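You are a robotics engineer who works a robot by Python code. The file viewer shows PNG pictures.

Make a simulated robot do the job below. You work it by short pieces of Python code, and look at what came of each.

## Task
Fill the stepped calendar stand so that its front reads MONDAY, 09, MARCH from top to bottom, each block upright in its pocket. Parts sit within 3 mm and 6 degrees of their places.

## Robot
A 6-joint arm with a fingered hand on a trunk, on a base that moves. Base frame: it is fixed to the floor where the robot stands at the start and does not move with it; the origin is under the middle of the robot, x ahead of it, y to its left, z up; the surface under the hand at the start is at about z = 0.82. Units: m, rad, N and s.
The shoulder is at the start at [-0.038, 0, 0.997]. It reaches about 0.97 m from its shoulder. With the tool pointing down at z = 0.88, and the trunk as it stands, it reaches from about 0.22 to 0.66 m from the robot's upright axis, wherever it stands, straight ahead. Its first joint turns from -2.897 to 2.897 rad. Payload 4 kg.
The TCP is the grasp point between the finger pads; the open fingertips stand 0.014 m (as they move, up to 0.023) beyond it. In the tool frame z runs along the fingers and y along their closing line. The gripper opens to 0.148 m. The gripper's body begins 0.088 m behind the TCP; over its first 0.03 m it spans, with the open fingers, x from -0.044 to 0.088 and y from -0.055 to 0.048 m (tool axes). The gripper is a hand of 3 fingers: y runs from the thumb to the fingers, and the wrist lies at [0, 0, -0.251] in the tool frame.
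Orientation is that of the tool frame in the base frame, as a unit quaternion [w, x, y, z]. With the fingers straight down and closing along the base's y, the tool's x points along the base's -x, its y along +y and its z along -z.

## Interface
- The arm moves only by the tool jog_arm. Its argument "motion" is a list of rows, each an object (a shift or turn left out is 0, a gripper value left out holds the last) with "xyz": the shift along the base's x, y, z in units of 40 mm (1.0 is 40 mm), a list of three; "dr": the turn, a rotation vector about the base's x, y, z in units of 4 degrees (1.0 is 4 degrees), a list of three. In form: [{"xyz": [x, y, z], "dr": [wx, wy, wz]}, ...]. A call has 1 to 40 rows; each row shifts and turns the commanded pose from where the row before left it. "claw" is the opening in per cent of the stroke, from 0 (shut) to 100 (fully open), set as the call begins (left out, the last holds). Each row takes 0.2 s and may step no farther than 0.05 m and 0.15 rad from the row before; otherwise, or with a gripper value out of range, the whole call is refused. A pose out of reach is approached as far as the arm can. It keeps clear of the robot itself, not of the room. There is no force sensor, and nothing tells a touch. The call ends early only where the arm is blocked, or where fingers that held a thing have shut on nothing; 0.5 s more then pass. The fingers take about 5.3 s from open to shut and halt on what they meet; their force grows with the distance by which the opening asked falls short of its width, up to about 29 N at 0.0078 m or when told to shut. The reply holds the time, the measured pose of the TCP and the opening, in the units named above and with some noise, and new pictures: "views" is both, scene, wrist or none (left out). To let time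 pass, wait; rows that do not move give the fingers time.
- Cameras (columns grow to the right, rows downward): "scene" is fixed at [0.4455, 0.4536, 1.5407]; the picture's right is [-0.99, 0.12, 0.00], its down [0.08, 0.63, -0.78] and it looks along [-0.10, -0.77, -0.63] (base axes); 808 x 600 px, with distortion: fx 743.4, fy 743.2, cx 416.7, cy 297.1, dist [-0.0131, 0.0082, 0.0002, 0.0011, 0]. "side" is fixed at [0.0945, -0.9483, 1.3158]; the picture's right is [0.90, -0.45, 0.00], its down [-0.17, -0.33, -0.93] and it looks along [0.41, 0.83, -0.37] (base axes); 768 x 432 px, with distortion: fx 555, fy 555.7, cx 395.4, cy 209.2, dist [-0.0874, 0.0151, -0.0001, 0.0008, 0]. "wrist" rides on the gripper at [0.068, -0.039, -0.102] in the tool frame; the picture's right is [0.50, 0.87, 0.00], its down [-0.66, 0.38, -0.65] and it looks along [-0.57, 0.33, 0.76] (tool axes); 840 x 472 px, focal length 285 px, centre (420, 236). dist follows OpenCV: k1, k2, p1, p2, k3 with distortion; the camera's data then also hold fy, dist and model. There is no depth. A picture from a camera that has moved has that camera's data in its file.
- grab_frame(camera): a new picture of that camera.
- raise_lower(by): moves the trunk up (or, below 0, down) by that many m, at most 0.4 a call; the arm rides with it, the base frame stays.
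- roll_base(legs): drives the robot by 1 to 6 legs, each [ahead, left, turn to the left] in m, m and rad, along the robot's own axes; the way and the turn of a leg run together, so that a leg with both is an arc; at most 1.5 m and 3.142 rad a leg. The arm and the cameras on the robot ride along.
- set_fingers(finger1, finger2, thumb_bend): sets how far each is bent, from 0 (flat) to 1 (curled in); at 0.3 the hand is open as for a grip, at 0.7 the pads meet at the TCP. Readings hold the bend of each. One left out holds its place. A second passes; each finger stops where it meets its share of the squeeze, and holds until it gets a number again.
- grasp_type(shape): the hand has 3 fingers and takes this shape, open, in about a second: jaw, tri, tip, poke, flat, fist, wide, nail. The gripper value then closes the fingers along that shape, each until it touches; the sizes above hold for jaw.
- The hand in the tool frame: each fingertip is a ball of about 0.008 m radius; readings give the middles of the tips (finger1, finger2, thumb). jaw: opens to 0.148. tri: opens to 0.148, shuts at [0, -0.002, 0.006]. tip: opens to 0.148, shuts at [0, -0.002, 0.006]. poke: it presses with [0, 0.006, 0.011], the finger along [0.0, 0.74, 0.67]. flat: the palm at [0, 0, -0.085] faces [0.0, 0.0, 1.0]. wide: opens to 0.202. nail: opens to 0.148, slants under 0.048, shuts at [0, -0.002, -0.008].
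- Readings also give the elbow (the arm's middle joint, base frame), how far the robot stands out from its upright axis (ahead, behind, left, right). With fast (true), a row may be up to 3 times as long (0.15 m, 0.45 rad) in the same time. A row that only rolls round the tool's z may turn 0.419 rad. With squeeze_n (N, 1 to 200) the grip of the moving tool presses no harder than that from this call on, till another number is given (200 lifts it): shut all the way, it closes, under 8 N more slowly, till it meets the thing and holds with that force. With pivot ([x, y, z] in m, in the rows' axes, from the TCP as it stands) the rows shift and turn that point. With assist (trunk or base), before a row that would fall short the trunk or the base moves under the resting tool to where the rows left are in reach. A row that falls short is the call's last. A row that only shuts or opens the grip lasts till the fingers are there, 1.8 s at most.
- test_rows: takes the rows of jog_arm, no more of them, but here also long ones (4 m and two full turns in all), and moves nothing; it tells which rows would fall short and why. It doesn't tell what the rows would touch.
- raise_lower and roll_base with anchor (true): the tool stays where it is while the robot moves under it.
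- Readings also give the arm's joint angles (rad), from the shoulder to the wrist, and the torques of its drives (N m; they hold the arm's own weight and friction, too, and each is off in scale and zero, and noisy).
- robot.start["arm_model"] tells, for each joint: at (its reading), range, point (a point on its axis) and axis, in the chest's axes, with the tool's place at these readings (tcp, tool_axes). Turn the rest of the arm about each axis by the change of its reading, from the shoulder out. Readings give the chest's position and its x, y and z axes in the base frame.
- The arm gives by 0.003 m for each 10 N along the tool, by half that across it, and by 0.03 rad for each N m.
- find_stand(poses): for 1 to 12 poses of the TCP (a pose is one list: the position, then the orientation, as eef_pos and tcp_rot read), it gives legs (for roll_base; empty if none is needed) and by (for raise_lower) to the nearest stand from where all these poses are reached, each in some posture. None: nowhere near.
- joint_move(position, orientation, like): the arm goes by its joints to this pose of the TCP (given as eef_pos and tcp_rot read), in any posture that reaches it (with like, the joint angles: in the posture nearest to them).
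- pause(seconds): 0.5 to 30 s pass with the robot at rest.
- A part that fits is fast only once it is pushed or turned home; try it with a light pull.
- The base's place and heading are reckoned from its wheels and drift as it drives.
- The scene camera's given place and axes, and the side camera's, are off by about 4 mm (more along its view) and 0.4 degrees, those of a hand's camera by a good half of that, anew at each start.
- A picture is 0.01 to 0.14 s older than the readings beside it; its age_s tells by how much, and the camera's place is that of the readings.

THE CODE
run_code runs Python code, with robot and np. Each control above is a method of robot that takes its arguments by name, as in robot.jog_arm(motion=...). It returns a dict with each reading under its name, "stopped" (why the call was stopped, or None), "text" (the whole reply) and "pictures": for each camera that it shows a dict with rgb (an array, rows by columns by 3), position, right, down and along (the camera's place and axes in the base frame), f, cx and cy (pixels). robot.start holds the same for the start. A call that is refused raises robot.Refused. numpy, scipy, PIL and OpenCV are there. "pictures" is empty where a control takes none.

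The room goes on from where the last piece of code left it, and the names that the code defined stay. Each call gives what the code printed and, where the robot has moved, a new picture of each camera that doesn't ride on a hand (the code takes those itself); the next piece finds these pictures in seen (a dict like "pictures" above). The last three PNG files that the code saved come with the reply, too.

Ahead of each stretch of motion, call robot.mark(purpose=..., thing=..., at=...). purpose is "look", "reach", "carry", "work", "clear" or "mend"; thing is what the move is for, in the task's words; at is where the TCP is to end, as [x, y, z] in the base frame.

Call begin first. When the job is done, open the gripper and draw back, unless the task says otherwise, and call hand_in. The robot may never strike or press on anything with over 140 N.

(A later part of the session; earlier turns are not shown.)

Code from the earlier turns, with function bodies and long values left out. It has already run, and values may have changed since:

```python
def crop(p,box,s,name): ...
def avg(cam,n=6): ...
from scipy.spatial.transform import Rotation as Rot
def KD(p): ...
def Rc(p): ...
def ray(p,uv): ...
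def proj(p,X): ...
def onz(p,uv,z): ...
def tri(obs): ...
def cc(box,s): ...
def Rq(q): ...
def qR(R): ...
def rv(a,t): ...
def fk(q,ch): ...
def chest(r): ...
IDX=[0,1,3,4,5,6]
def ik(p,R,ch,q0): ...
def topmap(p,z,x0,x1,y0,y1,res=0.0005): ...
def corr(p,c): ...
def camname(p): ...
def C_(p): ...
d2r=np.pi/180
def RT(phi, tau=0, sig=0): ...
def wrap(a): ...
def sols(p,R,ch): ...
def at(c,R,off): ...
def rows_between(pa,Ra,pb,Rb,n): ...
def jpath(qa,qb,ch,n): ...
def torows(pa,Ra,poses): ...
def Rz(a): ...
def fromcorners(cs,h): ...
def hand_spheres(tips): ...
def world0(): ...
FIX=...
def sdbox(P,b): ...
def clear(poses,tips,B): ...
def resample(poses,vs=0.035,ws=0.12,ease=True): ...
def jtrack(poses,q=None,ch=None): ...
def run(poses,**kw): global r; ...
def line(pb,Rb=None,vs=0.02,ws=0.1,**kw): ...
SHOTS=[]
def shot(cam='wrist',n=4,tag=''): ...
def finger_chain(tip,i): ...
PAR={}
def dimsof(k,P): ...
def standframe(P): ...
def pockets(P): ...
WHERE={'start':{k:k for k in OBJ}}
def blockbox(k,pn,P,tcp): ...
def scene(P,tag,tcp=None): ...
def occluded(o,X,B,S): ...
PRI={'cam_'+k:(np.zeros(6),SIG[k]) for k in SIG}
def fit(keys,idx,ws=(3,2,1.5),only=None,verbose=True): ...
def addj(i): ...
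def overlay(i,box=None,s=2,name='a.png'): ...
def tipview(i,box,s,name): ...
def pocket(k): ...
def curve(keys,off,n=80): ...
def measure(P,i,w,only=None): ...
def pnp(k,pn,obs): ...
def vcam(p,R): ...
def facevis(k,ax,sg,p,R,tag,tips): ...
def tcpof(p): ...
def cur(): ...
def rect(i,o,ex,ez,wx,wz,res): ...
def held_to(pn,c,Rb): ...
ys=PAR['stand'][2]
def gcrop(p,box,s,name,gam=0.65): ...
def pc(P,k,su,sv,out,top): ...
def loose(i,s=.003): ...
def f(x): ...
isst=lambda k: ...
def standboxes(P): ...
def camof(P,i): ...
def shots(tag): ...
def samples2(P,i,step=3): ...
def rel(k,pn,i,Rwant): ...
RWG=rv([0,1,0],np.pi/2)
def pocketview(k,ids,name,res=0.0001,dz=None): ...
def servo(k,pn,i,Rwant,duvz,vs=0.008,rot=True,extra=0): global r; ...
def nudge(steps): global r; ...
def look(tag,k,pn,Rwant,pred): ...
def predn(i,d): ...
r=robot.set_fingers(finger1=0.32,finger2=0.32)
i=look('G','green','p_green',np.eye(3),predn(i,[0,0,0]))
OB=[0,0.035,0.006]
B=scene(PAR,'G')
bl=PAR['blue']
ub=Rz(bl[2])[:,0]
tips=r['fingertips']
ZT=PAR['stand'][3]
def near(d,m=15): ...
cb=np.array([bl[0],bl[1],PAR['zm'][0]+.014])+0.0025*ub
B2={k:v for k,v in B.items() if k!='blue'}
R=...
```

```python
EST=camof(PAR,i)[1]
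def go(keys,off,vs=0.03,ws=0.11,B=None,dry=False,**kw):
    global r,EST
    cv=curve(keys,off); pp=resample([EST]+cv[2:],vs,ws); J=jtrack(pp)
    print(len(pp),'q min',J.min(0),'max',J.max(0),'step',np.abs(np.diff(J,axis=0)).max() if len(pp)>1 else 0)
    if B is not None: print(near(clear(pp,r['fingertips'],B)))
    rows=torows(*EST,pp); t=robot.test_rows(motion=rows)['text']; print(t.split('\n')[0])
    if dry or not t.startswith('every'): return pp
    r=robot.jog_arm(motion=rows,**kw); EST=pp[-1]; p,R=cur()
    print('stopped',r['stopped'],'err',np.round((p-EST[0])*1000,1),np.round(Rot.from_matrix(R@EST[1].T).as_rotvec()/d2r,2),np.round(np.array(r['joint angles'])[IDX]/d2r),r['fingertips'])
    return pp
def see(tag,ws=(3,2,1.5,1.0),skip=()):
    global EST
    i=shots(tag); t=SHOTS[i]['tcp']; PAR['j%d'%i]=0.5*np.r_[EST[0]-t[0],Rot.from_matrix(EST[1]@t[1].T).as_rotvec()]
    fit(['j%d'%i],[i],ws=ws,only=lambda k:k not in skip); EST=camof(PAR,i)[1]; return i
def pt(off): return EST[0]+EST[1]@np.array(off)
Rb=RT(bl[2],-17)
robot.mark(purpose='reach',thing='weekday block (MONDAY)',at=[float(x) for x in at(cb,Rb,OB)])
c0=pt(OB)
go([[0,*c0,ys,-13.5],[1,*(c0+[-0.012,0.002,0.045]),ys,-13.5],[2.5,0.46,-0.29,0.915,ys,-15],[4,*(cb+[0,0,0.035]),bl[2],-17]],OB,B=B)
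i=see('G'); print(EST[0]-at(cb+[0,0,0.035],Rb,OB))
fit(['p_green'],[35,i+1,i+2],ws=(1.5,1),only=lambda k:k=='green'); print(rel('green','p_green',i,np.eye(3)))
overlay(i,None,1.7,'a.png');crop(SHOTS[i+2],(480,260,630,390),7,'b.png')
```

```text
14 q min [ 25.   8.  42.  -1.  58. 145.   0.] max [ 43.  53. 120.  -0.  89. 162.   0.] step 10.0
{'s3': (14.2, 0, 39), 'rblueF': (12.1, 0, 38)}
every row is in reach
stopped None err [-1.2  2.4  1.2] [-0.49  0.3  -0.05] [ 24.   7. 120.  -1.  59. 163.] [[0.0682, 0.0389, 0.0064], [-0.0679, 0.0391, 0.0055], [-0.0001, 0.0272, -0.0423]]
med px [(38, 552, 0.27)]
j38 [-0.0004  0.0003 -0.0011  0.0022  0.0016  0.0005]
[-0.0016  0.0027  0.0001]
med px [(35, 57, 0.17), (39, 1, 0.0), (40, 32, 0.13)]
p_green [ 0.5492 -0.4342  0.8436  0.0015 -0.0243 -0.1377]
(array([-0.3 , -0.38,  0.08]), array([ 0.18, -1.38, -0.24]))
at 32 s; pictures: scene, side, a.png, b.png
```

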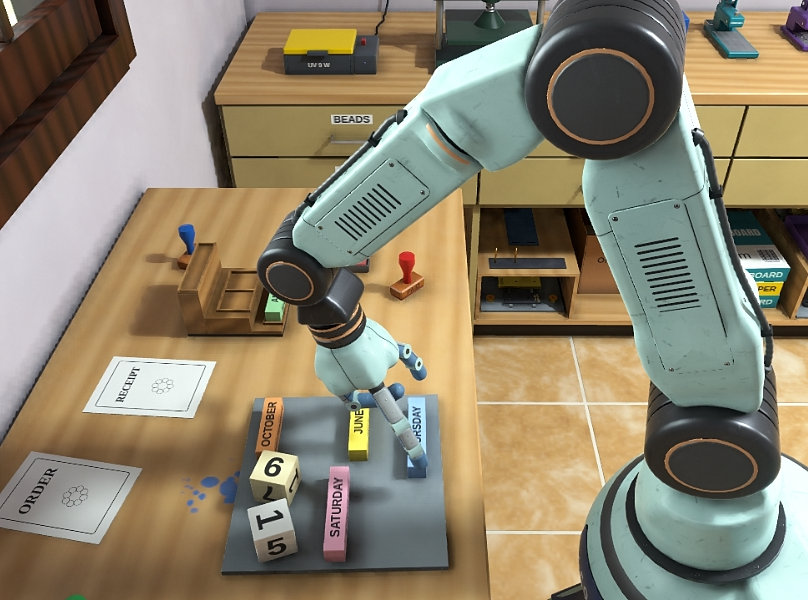

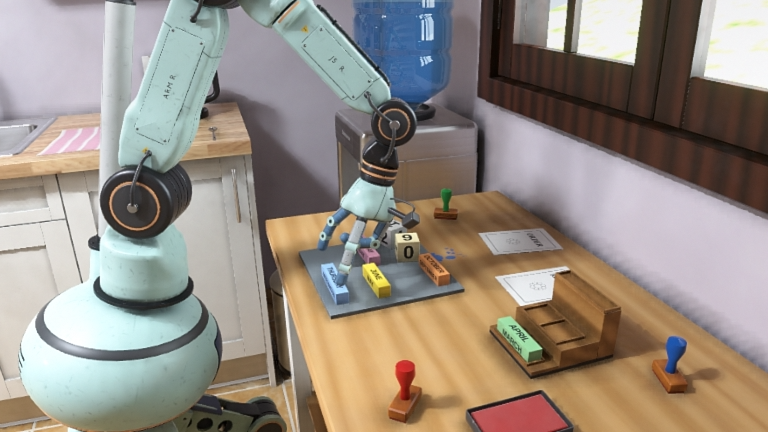

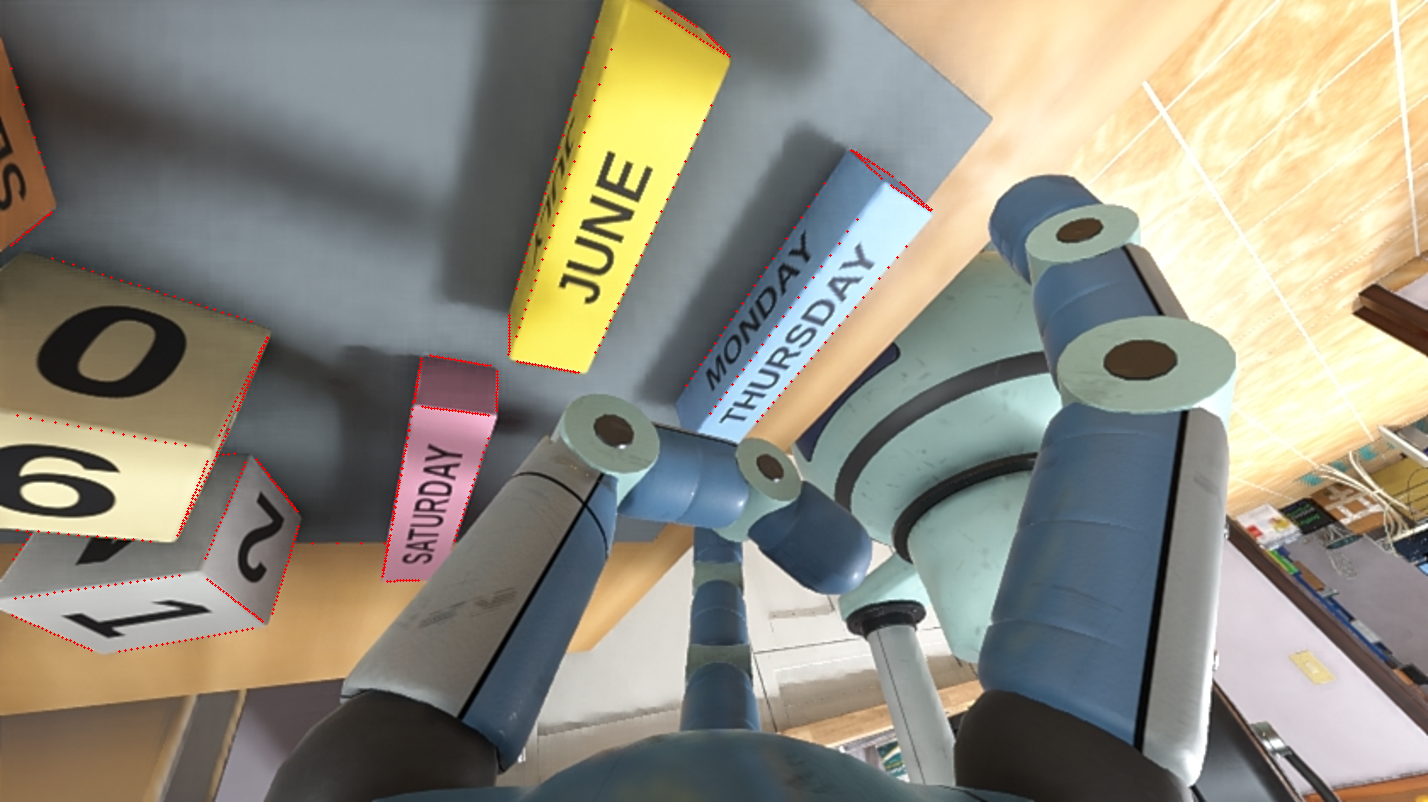

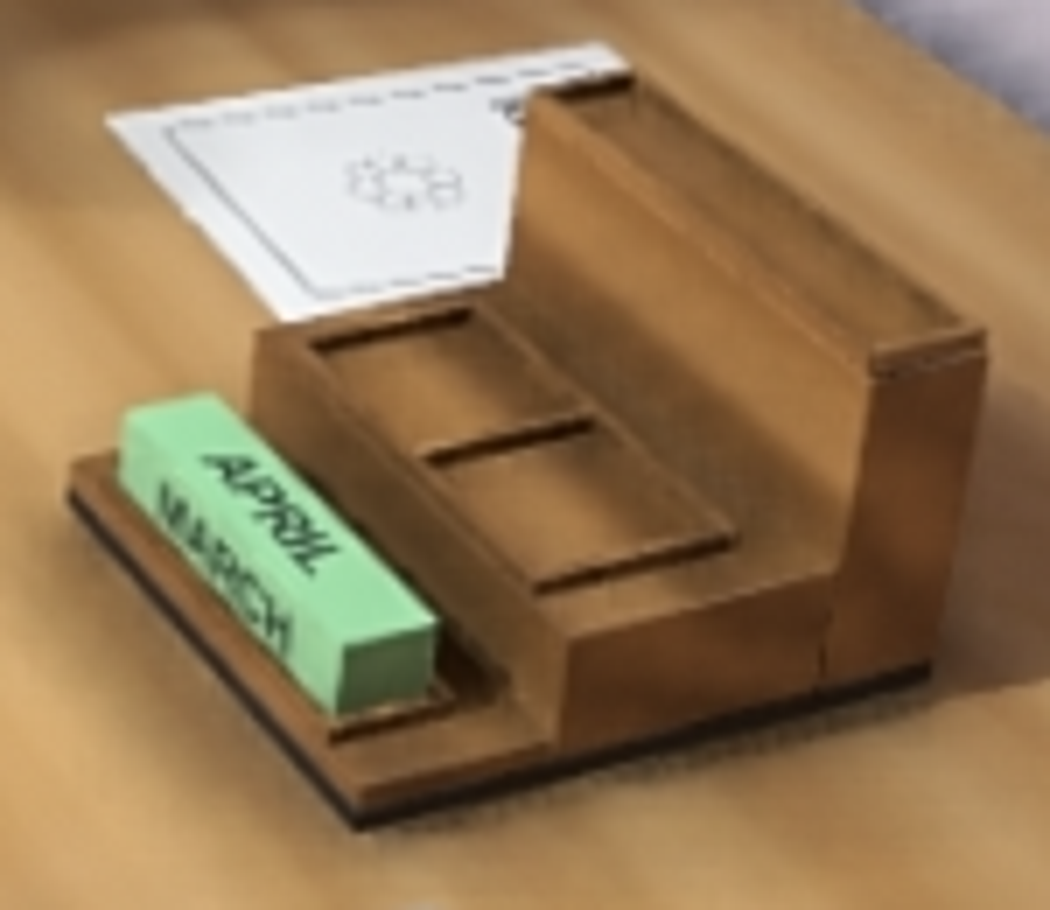

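```python
def straight(poses,vs=0.012,ws=0.06,**kw):
    global r,EST
    pp=resample([EST]+poses,vs,ws); r=robot.jog_arm(motion=torows(*EST,pp),**kw); EST=pp[-1]; p,R=cur()
    print(len(pp),'stopped',r['stopped'],'err',np.round((p-EST[0])*1000,1),r['fingertips'],r['joint torques'])
pb=at(cb,Rb,OB)
straight([(pb+[0,0,0.022],Rb),(pb,Rb)])
r=robot.set_fingers(finger1=0.40,finger2=0.40); print(r['fingertips'],r['bend'])
i=see('G',skip=('blue',)); print(EST[0]-pb)
overlay(i,None,1.7,'a.png');crop(SHOTS[i+2],(280,200,440,330),7,'b.png')
```

```text
4 stopped None err [ 0.5 -1.9  0.5] [[0.0682, 0.0389, 0.0064], [-0.0679, 0.0391, 0.0055], [-0.0001, 0.0272, -0.0423]] [1.01, -13.78, -0.09, -5.01, -0.13, 0.21, -0.01]
[[0.062, 0.0338, 0.005], [-0.0611, 0.0343, 0.0058], [-0.0001, 0.0272, -0.0423]] [0.36, 0.37, 1.0]
med px [(41, 350, 0.26)]
j41 [-0.0002  0.001   0.0001  0.001   0.0051 -0.0008]
[ 0.0003 -0.001   0.0005]
at 34 s; pictures: scene, side, a.png, b.png
```

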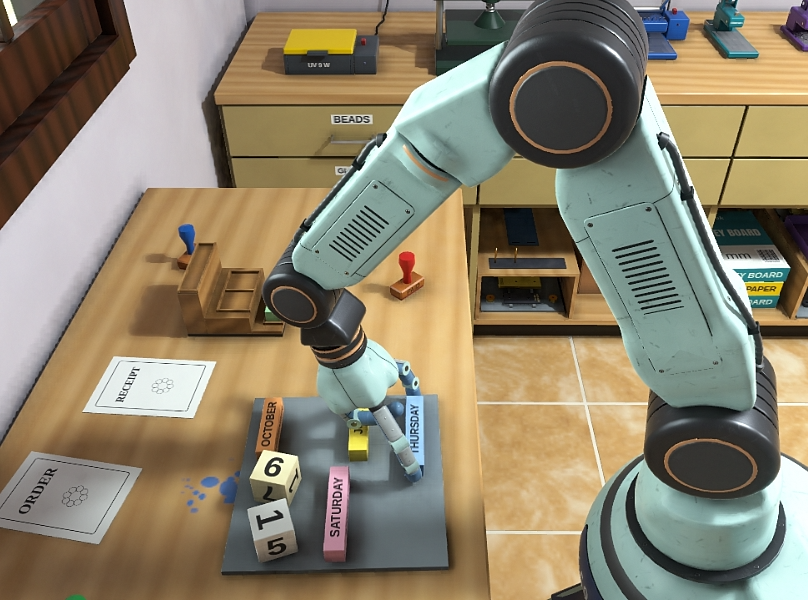

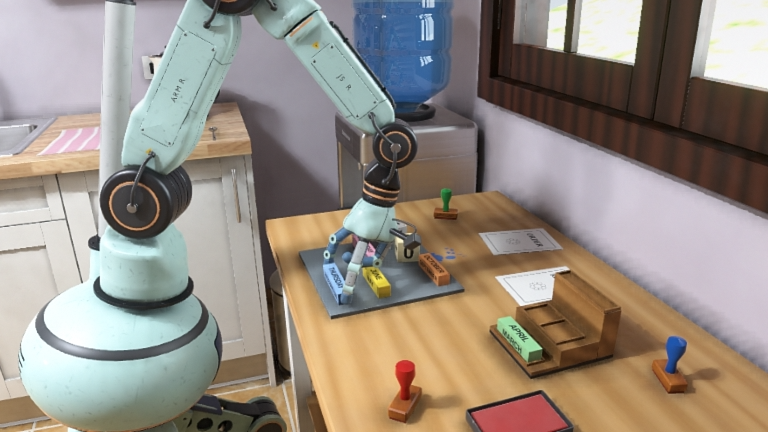

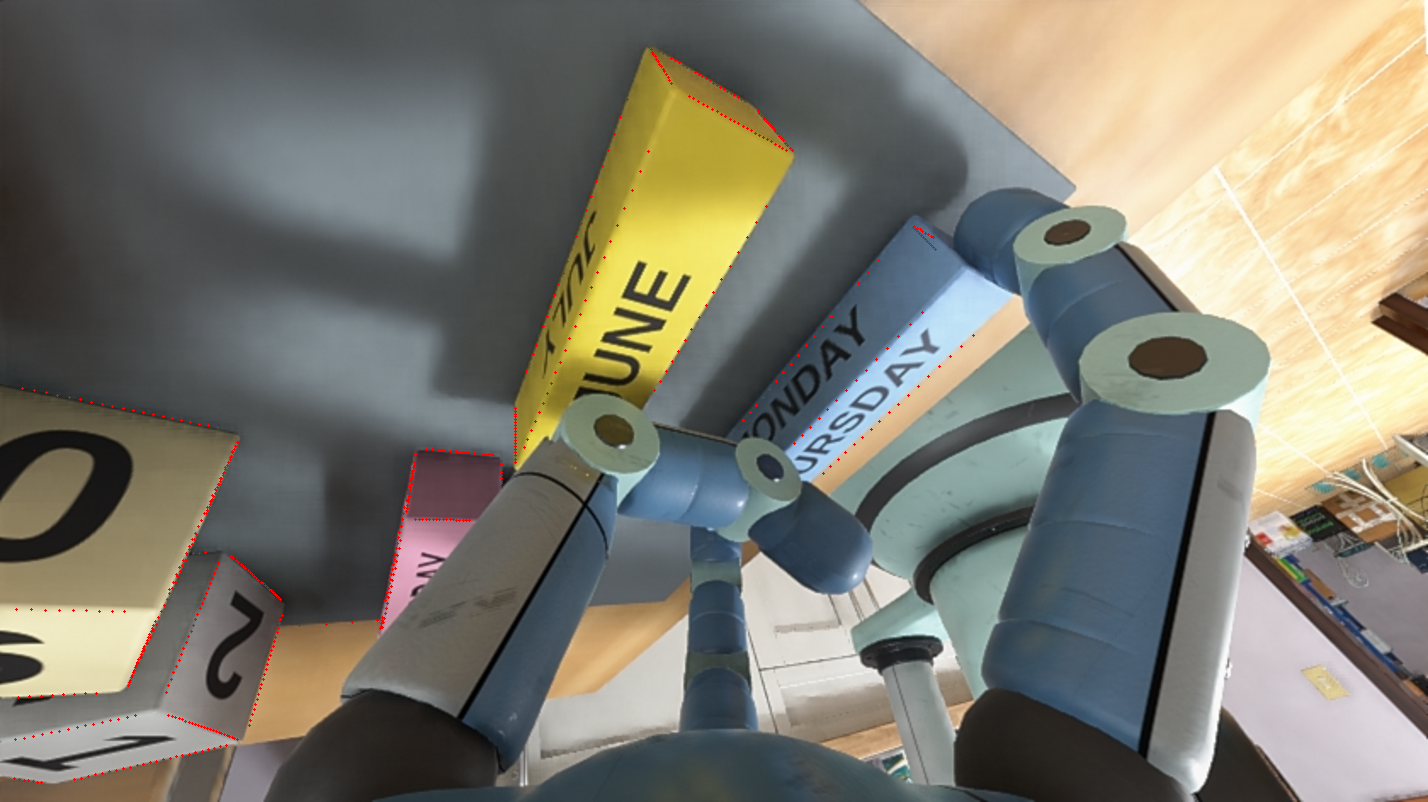

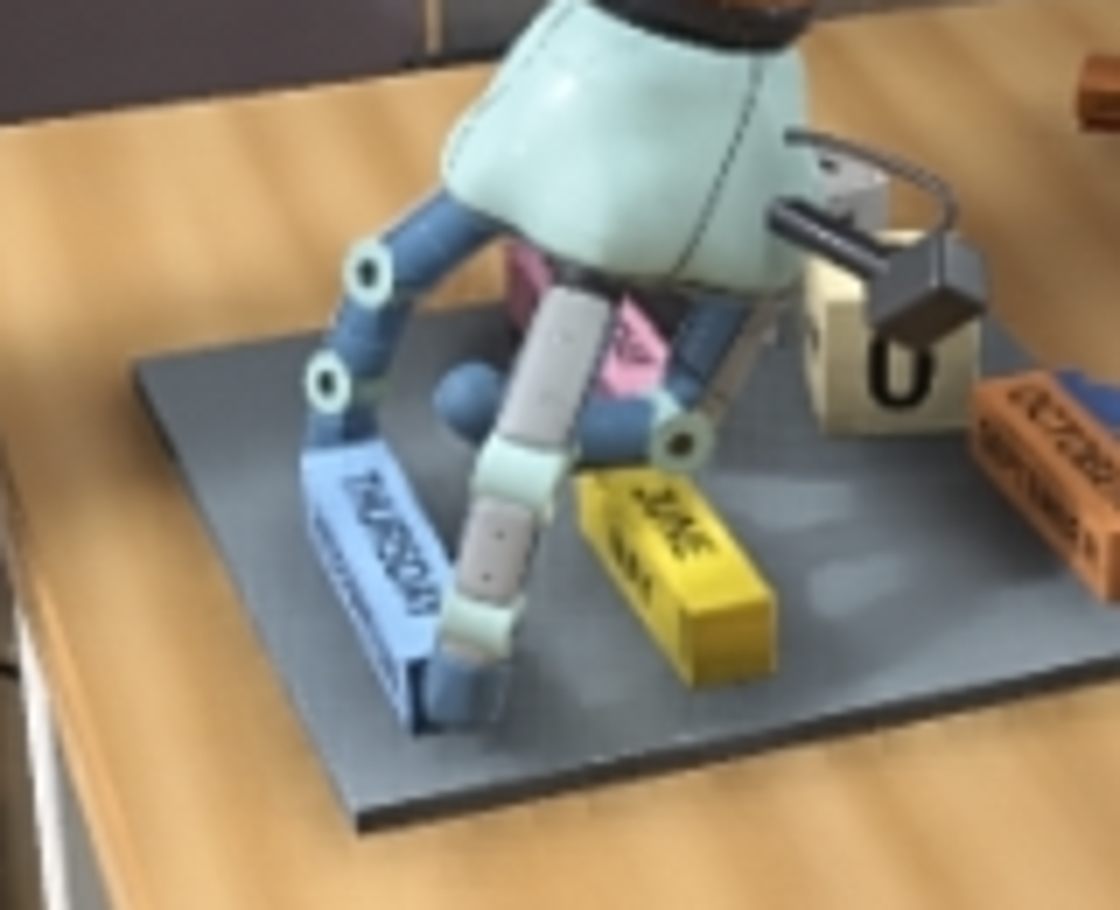

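```python
def grabbed(k,pn,box,tag,base):
    PAR[pn]=np.r_[EST[1].T@(box[0]-EST[0]),Rot.from_matrix(EST[1].T@box[1]).as_rotvec()]; WHERE[tag]={**WHERE[base],k:pn}
    PRI[pn]=(PAR[pn].copy(),np.r_[[.003]*3,[.015]*3])
grabbed('blue','h_blue',B['blue'],'b','G'); PAR['h_blue'][:2]+=[0.0015,-0.001]
for p in SHOTS[i:]: p['tag']='b'
fit(['h_blue'],[i,i+1,i+2],ws=(2,1.5,1),only=lambda k:k=='blue')
cd=np.array([0.495,-0.331,ZT+.0135]); c0=pt(OB)
robot.mark(purpose='carry',thing='weekday block (MONDAY)',at=[float(x) for x in at(cd,RT(ys,73),OB)])
keys=[[0,*c0,bl[2],-17],[1,*(c0+[0.002,-0.003,0.04]),bl[2],-12],[2.5,0.45,-0.27,0.905,ys,15],[4.5,*(cd+[0,0,0.02]),ys,73]]
pp=go(keys,OB,B=B2,dry=True); print(jtrack(pp))
```

```text
med px [(41, 59, 0.22), (42, 51, 0.13), (43, 31, 0.25)]
h_blue [ 0.0015  0.0345  0.0083 -2.0486  2.0489  0.3372]
17 q min [ 25.   3. 117.  -0.  34.  16.   0.] max [ 62.  27. 136. 123.  75. 162.   0.] step 16.0
{}
every row is in reach
[[ 25.  10. 121.  -0.  55. 162.   0.]
 [ 27.   4. 122.   1.  55. 160.   0.]
 [ 30.   3. 121.   4.  52. 155.   0.]
 [ 34.   3. 119.   7.  50. 150.   0.]
 [ 37.   3. 118.  11.  48. 144.   0.]
 [ 41.   4. 117.  17.  45. 137.   0.]
 [ 44.   4. 117.  25.  41. 128.   0.]
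 [ 47.   4. 119.  35.  38. 117.   0.]
 [ 49.   4. 121.  48.  35. 103.   0.]
 [ 52.   5. 124.  63.  34.  87.   0.]
 [ 54.   6. 126.  78.  36.  71.   0.]
 [ 56.   8. 129.  92.  40.  56.   0.]
 [ 58.  11. 131. 103.  45.  44.   0.]
 [ 60.  15. 133. 111.  53.  34.   0.]
 [ 61.  19. 135. 117.  61.  25.   0.]
 [ 62.  24. 136. 121.  70.  19.   0.]
 [ 62.  27. 136. 123.  75.  16.   0.]]
at 34 s; pictures: scene, side
```

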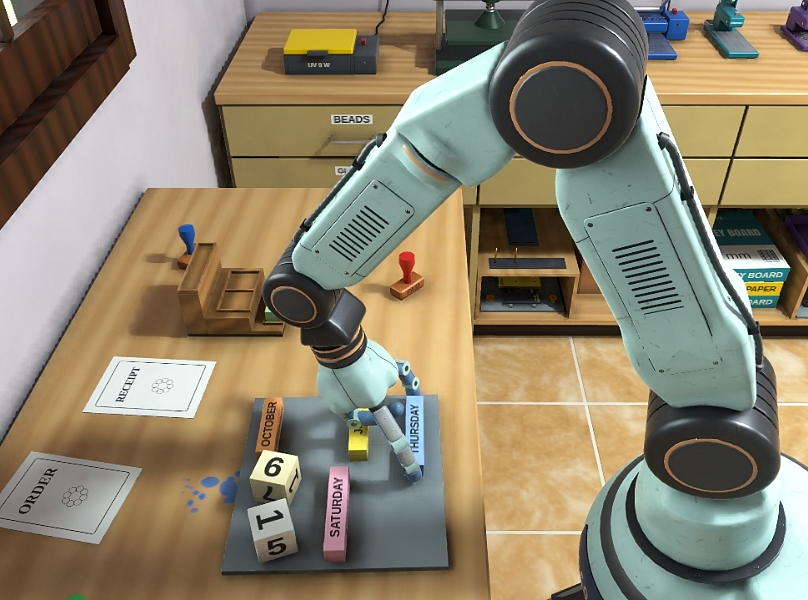

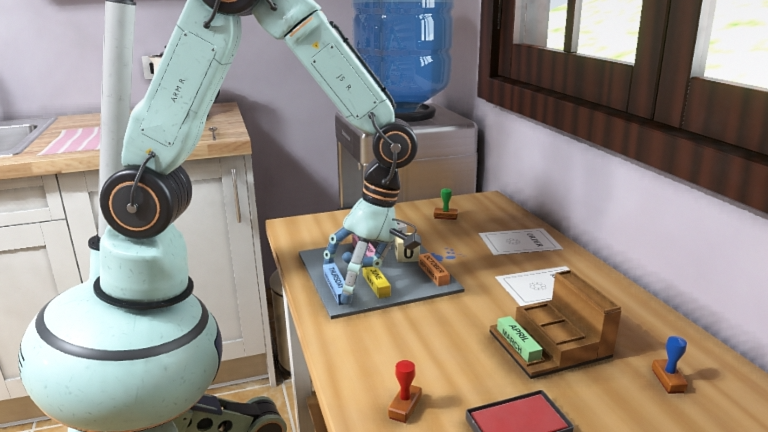

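```python
go(keys,OB,ws=0.1)
i=see('b',skip=('blue',))
fit(['h_blue','j%d'%i],[i,i+1,i+2],ws=(2,1.5,1))
EST=camof(PAR,i)[1]; bb=blockbox('blue','h_blue',PAR,EST); print(bb[0]-[0,0,ZT+.011],bb[1])
overlay(i,None,1.7,'a.png')
```

```text
18 q min [ 25.   3. 117.  -0.  34.  16.   0.] max [ 62.  27. 136. 123.  75. 162.   0.] step 15.0
every row is in reach
stopped None err [2.  0.1 0.3] [-0.24 -0.11 -0.02] [ 62.  27. 136. 123.  75.  16.] [[0.0614, 0.0354, 0.0048], [-0.0607, 0.0338, 0.0045], [-0.0002, 0.0267, -0.0406]]
med px [(44, 218, 0.23)]
j44 [-0.0011 -0.0005 -0.0003 -0.0052 -0.0087 -0.0033]
med px [(44, 263, 0.18), (45, 757, 0.13), (46, 405, 0.13)]
h_blue [ 0.0015  0.0351  0.0085 -2.0762  2.0576  0.3031]
j44 [-0.0007 -0.0007  0.     -0.004  -0.0047 -0.0021]
[ 0.4986 -0.3336  0.0219] [[-0.0006  0.1396 -0.9902]
 [-0.0013  0.9902  0.1396]
 [ 1.      0.0013 -0.0004]]
at 38 s; pictures: scene, side, a.png
```

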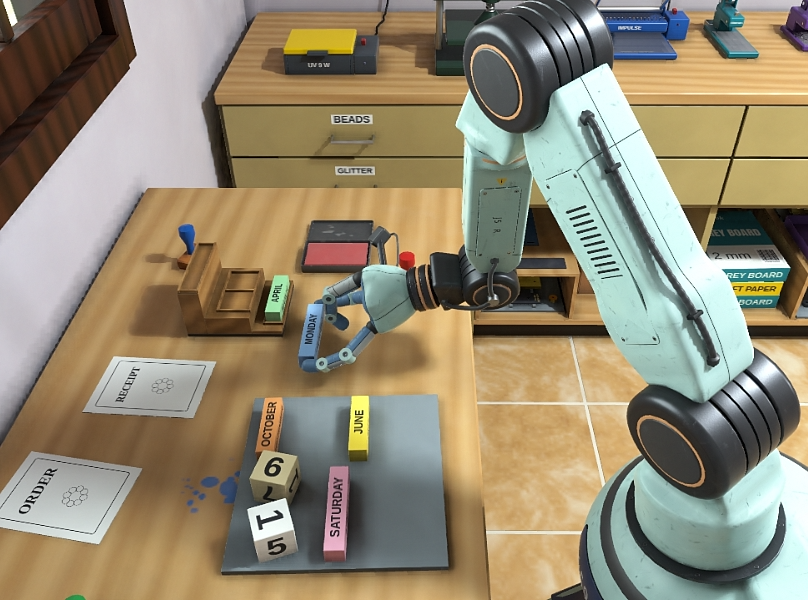

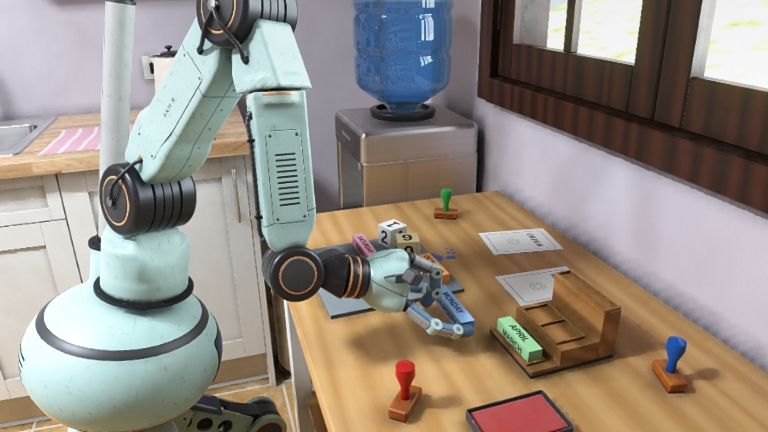

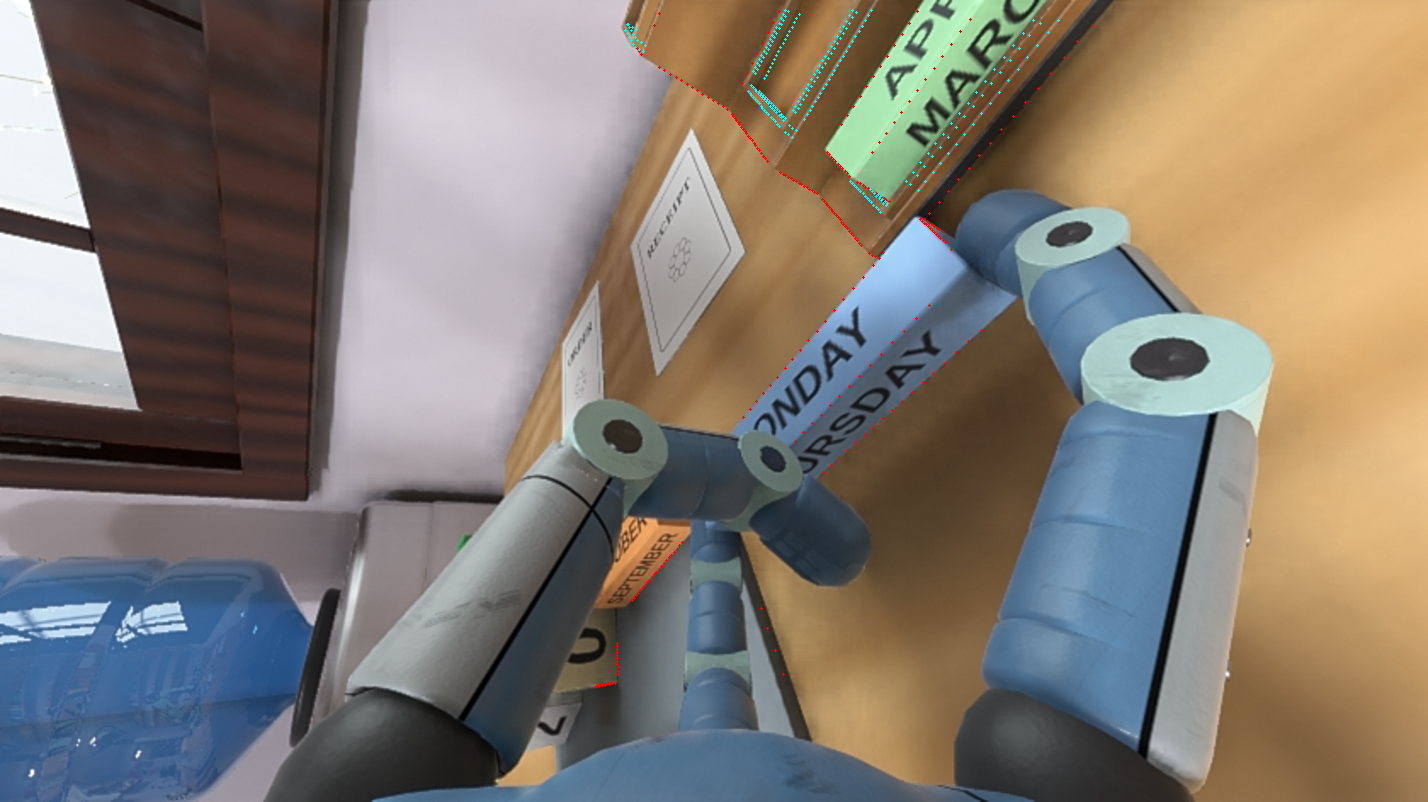

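```python
straight([(EST[0]+[-0.002,0.001,-0.0208],EST[1])],vs=0.008)
r=robot.set_fingers(finger1=0.32,finger2=0.32); print(r['fingertips'],r['bend'])
bb=blockbox('blue','h_blue',PAR,EST)
PAR['t_blue']=np.array([bb[0][0],bb[0][1],-8.0,ZT]); WHERE['T']={**WHERE['G'],'blue':'t_blue'}
i=see('T',skip=('blue',)); fit(['t_blue','j%d'%i],[i,i+1,i+2],ws=(2.5,1.5,1)); EST=camof(PAR,i)[1]
overlay(i,None,1.7,'a.png')
B=scene(PAR,'T'); bl=PAR['t_blue']; ub=Rz(bl[2])[:,0]
cb=np.array([bl[0],bl[1],ZT+.013])+0.0035*ub; Rb=RT(bl[2],-24); cb=cb-0.001*Rb[:,0]; c0=pt(OB)
keys=[[0,*c0,ys,73],[1,*(c0+[0.001,0,0.016]),ys,60],[3,*(cb+[0,0,0.024]),bl[2],20],[5,*(cb+[0,0,0.02]),bl[2],-24]]
pp=go(keys,OB,B=B,ws=0.1,dry=True)
```

```text
4 stopped None err [-0.   1.   0.4] [[0.0614, 0.0354, 0.0048], [-0.0607, 0.0338, 0.0045], [-0.0002, 0.0267, -0.0406]] [3.05, -14.61, -0.07, -2.66, 0.13, 1.12, -0.07]
[[0.0679, 0.0386, 0.0057], [-0.0675, 0.0378, 0.0063], [-0.0002, 0.0274, -0.0438]] [0.32, 0.32, 1.0]
med px [(47, 151, 0.18)]
j47 [-0.0023 -0.001   0.0008 -0.0022 -0.0021 -0.002 ]
med px [(47, 175, 0.19), (48, 751, 0.13), (49, 435, 0.12)]
t_blue [ 0.4961 -0.3329 -7.6144  0.8185]
j47 [-0.0023 -0.001   0.0008 -0.0024 -0.0022 -0.0022]
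18 q min [35. 14. 68. -5. 32. 15.  0.] max [ 62.  41. 136. 123.  83. 153.   0.] step 16.0
{'blue': (2.1, 0, 15), 'table': (7.1, 0, 17)}
every row is in reach
at 41 s; pictures: scene, side, a.png
```

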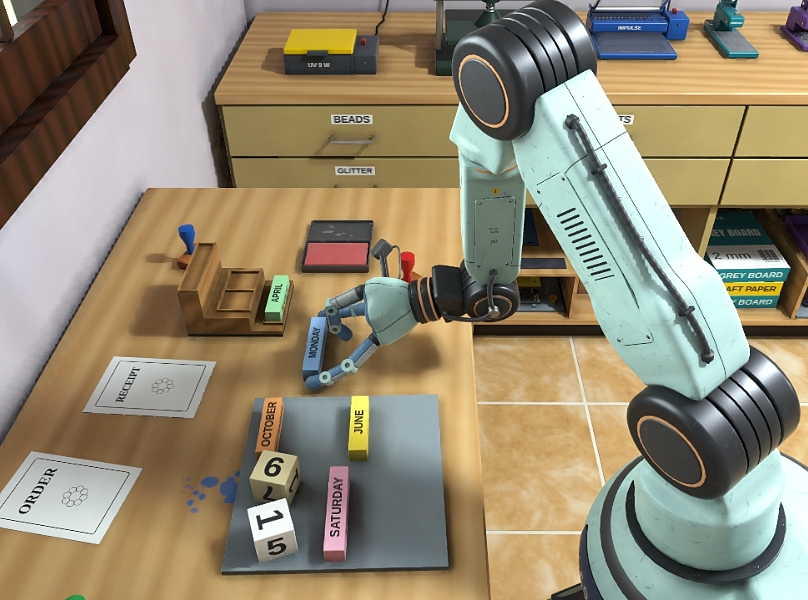

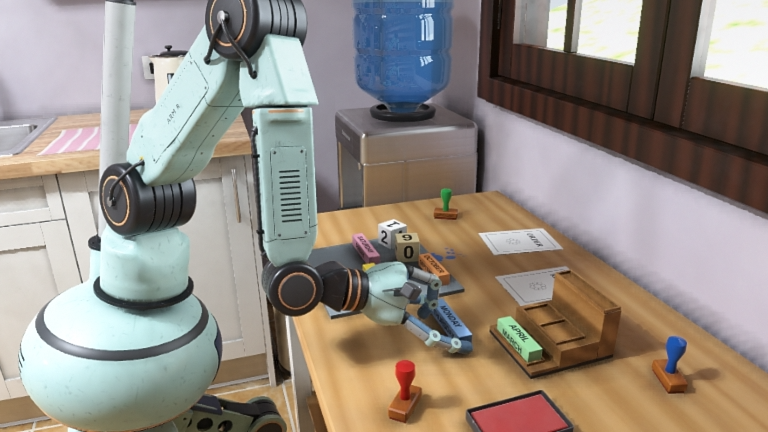

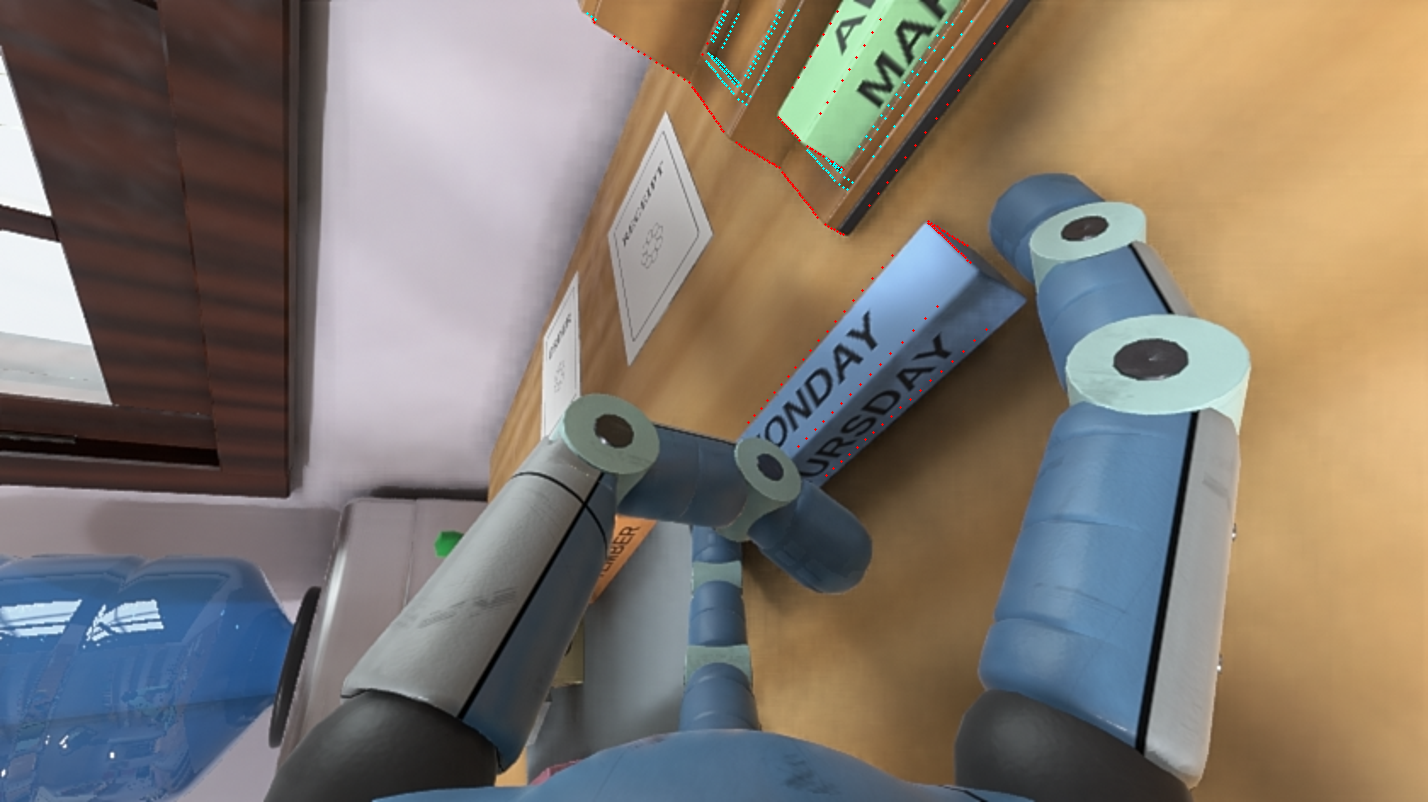

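```python
robot.mark(purpose='reach',thing='weekday block (MONDAY)',at=[float(x) for x in at(cb,Rb,OB)])
go(keys,OB,ws=0.1)
i=see('T',skip=('blue',)); fit(['t_blue','j%d'%i],[i,i+1,i+2,48,49],ws=(2.5,1.5,1)); EST=camof(PAR,i)[1]
overlay(i,None,1.7,'a.png');overlay(i+2,(400,250,570,400),7,'b.png')
```

```text
18 q min [35. 14. 68. -5. 32. 15.  0.] max [ 62.  41. 136. 123.  83. 153.   0.] step 16.0
every row is in reach
stopped None err [ 2.8 -0.8 -0.7] [-0.32 -0.23 -0.28] [ 35.  41.  68.  -4.  83. 154.] [[0.0679, 0.0386, 0.0057], [-0.067, 0.0394, 0.0059], [0.0004, 0.0273, -0.0408]]
med px [(50, 170, 0.24)]
j50 [-0.0008  0.0007 -0.0011  0.0025 -0.0043  0.0007]
med px [(50, 262, 0.22), (51, 563, 0.13), (52, 503, 0.13), (48, 751, 0.13), (49, 435, 0.13)]
t_blue [ 0.496  -0.3328 -7.6669  0.8188]
j50 [-0.0008  0.0007 -0.0011  0.0026 -0.0043  0.0005]
at 45 s; pictures: scene, side, a.png, b.png
```

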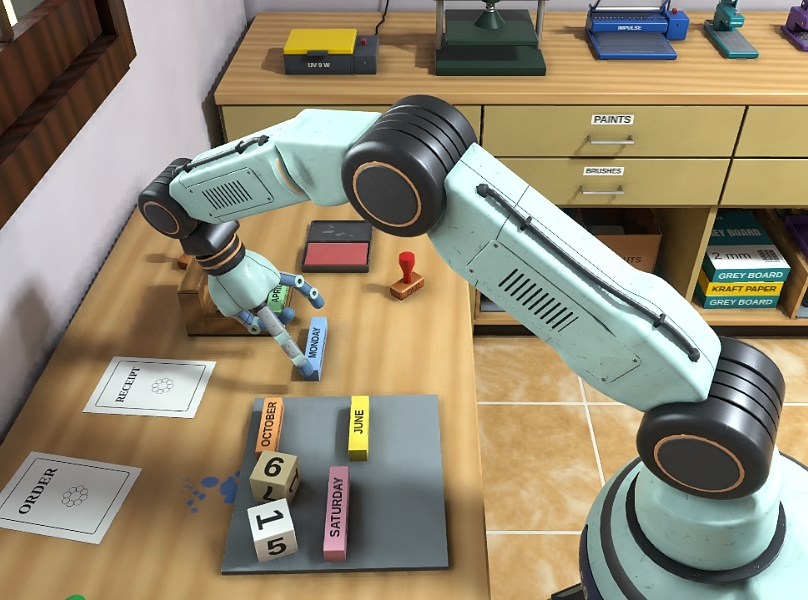

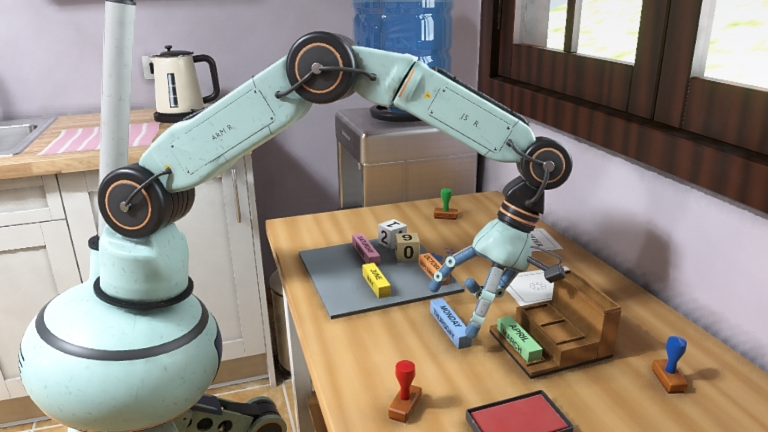

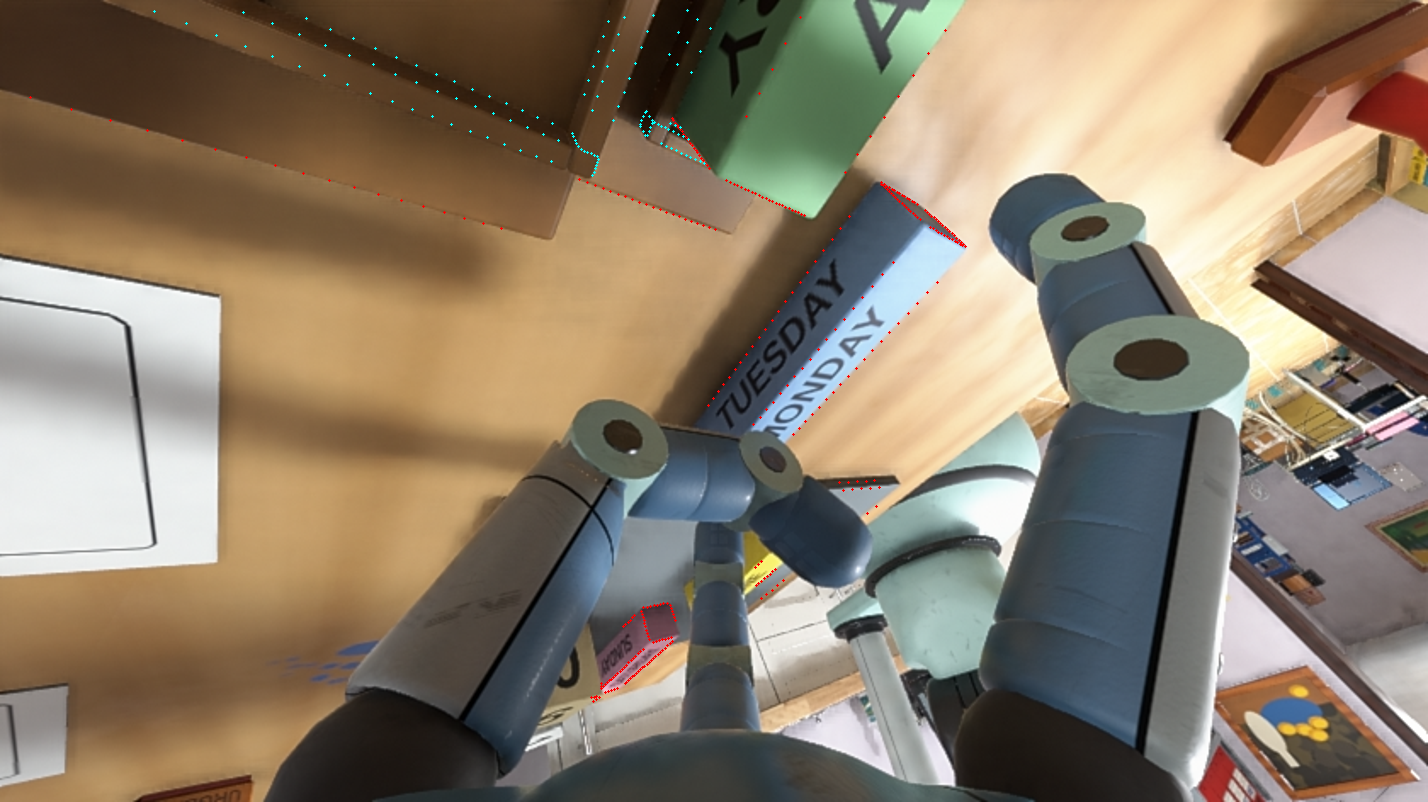

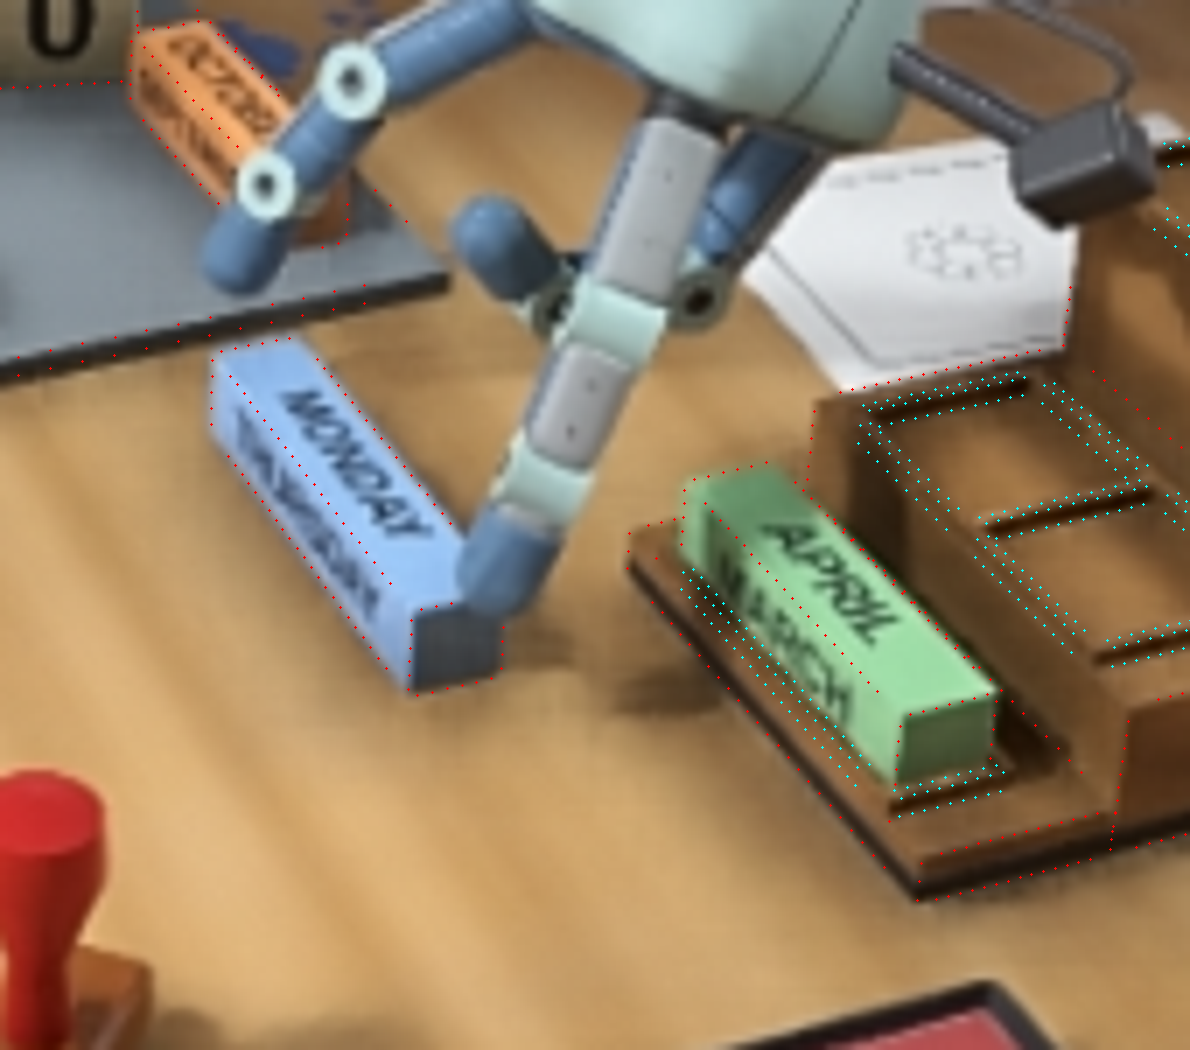

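```python
bl=PAR['t_blue']; ZT=bl[3]; FIX['table'][0][2]=ZT-0.02; B=scene(PAR,'T'); ub=Rz(bl[2])[:,0]; Rb=RT(bl[2],-24)
cb=np.array([bl[0],bl[1],ZT+.012])+0.0035*ub-0.0012*Rb[:,0]; pb=at(cb,Rb,OB)
print(near(clear([(pb,Rb)],r['fingertips'],B),25))
straight([(pb+[0,0,0.012],Rb),(pb,Rb)],vs=0.009)
r=robot.set_fingers(finger1=0.40,finger2=0.40); print(r['fingertips'],r['bend'])
i=see('T',skip=('blue',)); print(EST[0]-pb)
grabbed('blue','h_blue2',B['blue'],'b2','G'); PAR['h_blue2'][0]=0.0015; PAR['h_blue2'][1]-=0.001
for p in SHOTS[i:]: p['tag']='b2'
fit(['h_blue2'],[i,i+1,i+2],ws=(2,1.5,1),only=lambda k:k=='blue'); ib=i
overlay(i,None,1.7,'a.png')
RWB=rv([0,1,0],-np.pi/2); B2={k:v for k,v in B.items() if k!='blue'}
pf,Rf=held_to('h_blue2',pocket('blue')+[0,0,.011],Rz(ys)@RWB); print(Rot.from_matrix(Rf@RT(ys,66).T).as_rotvec()/d2r)
c0=pt(OB); c1=pf+Rf@OB
keys=[[0,*c0,bl[2],-24],[1,*(c0+[0.002,-0.003,0.045]),ys,-14],[3,0.58,-0.40,0.95,ys,32],[5,*(c1+[0,0,0.02]),ys,66]]
pp=go(keys,OB,B=B2,ws=0.1,dry=True)
```

```text
{'blue': (1.7, 0, 14), 'mat': (15.7, 0, 35), 's3': (19.1, 0, 70), 'rblueF': (18.6, 0, 70), 'table': (5.7, 0, 17)}
4 stopped None err [ 1.  -1.  -0.3] [[0.0679, 0.0386, 0.0057], [-0.067, 0.0394, 0.0059], [-0.0002, 0.028, -0.0408]] [2.74, -21.93, -0.04, -6.84, -0.27, 0.3, 0.02]
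[[0.0582, 0.0334, 0.0056], [-0.0643, 0.0345, 0.0057], [-0.0002, 0.0277, -0.0419]] [0.39, 0.35, 1.0]
med px [(53, 142, 0.19)]
j53 [ 0.0001  0.0003 -0.0002 -0.0024  0.0022  0.0003]
[ 0.0011 -0.0008 -0.0004]
med px [(53, 41, 0.1), (54, 55, 0.22), (55, 42, 0.11)]
h_blue2 [-0.0022  0.0362  0.0071 -1.9712  1.9785  0.4433]
[ 0.3659  1.378  -0.1562]
17 q min [35. 20. 70. -4. 40. 55.  0.] max [ 54.  41.  96. 107.  79. 153.   0.] step 12.0
{}
every row is in reach
at 48 s; pictures: scene, side, a.png
```

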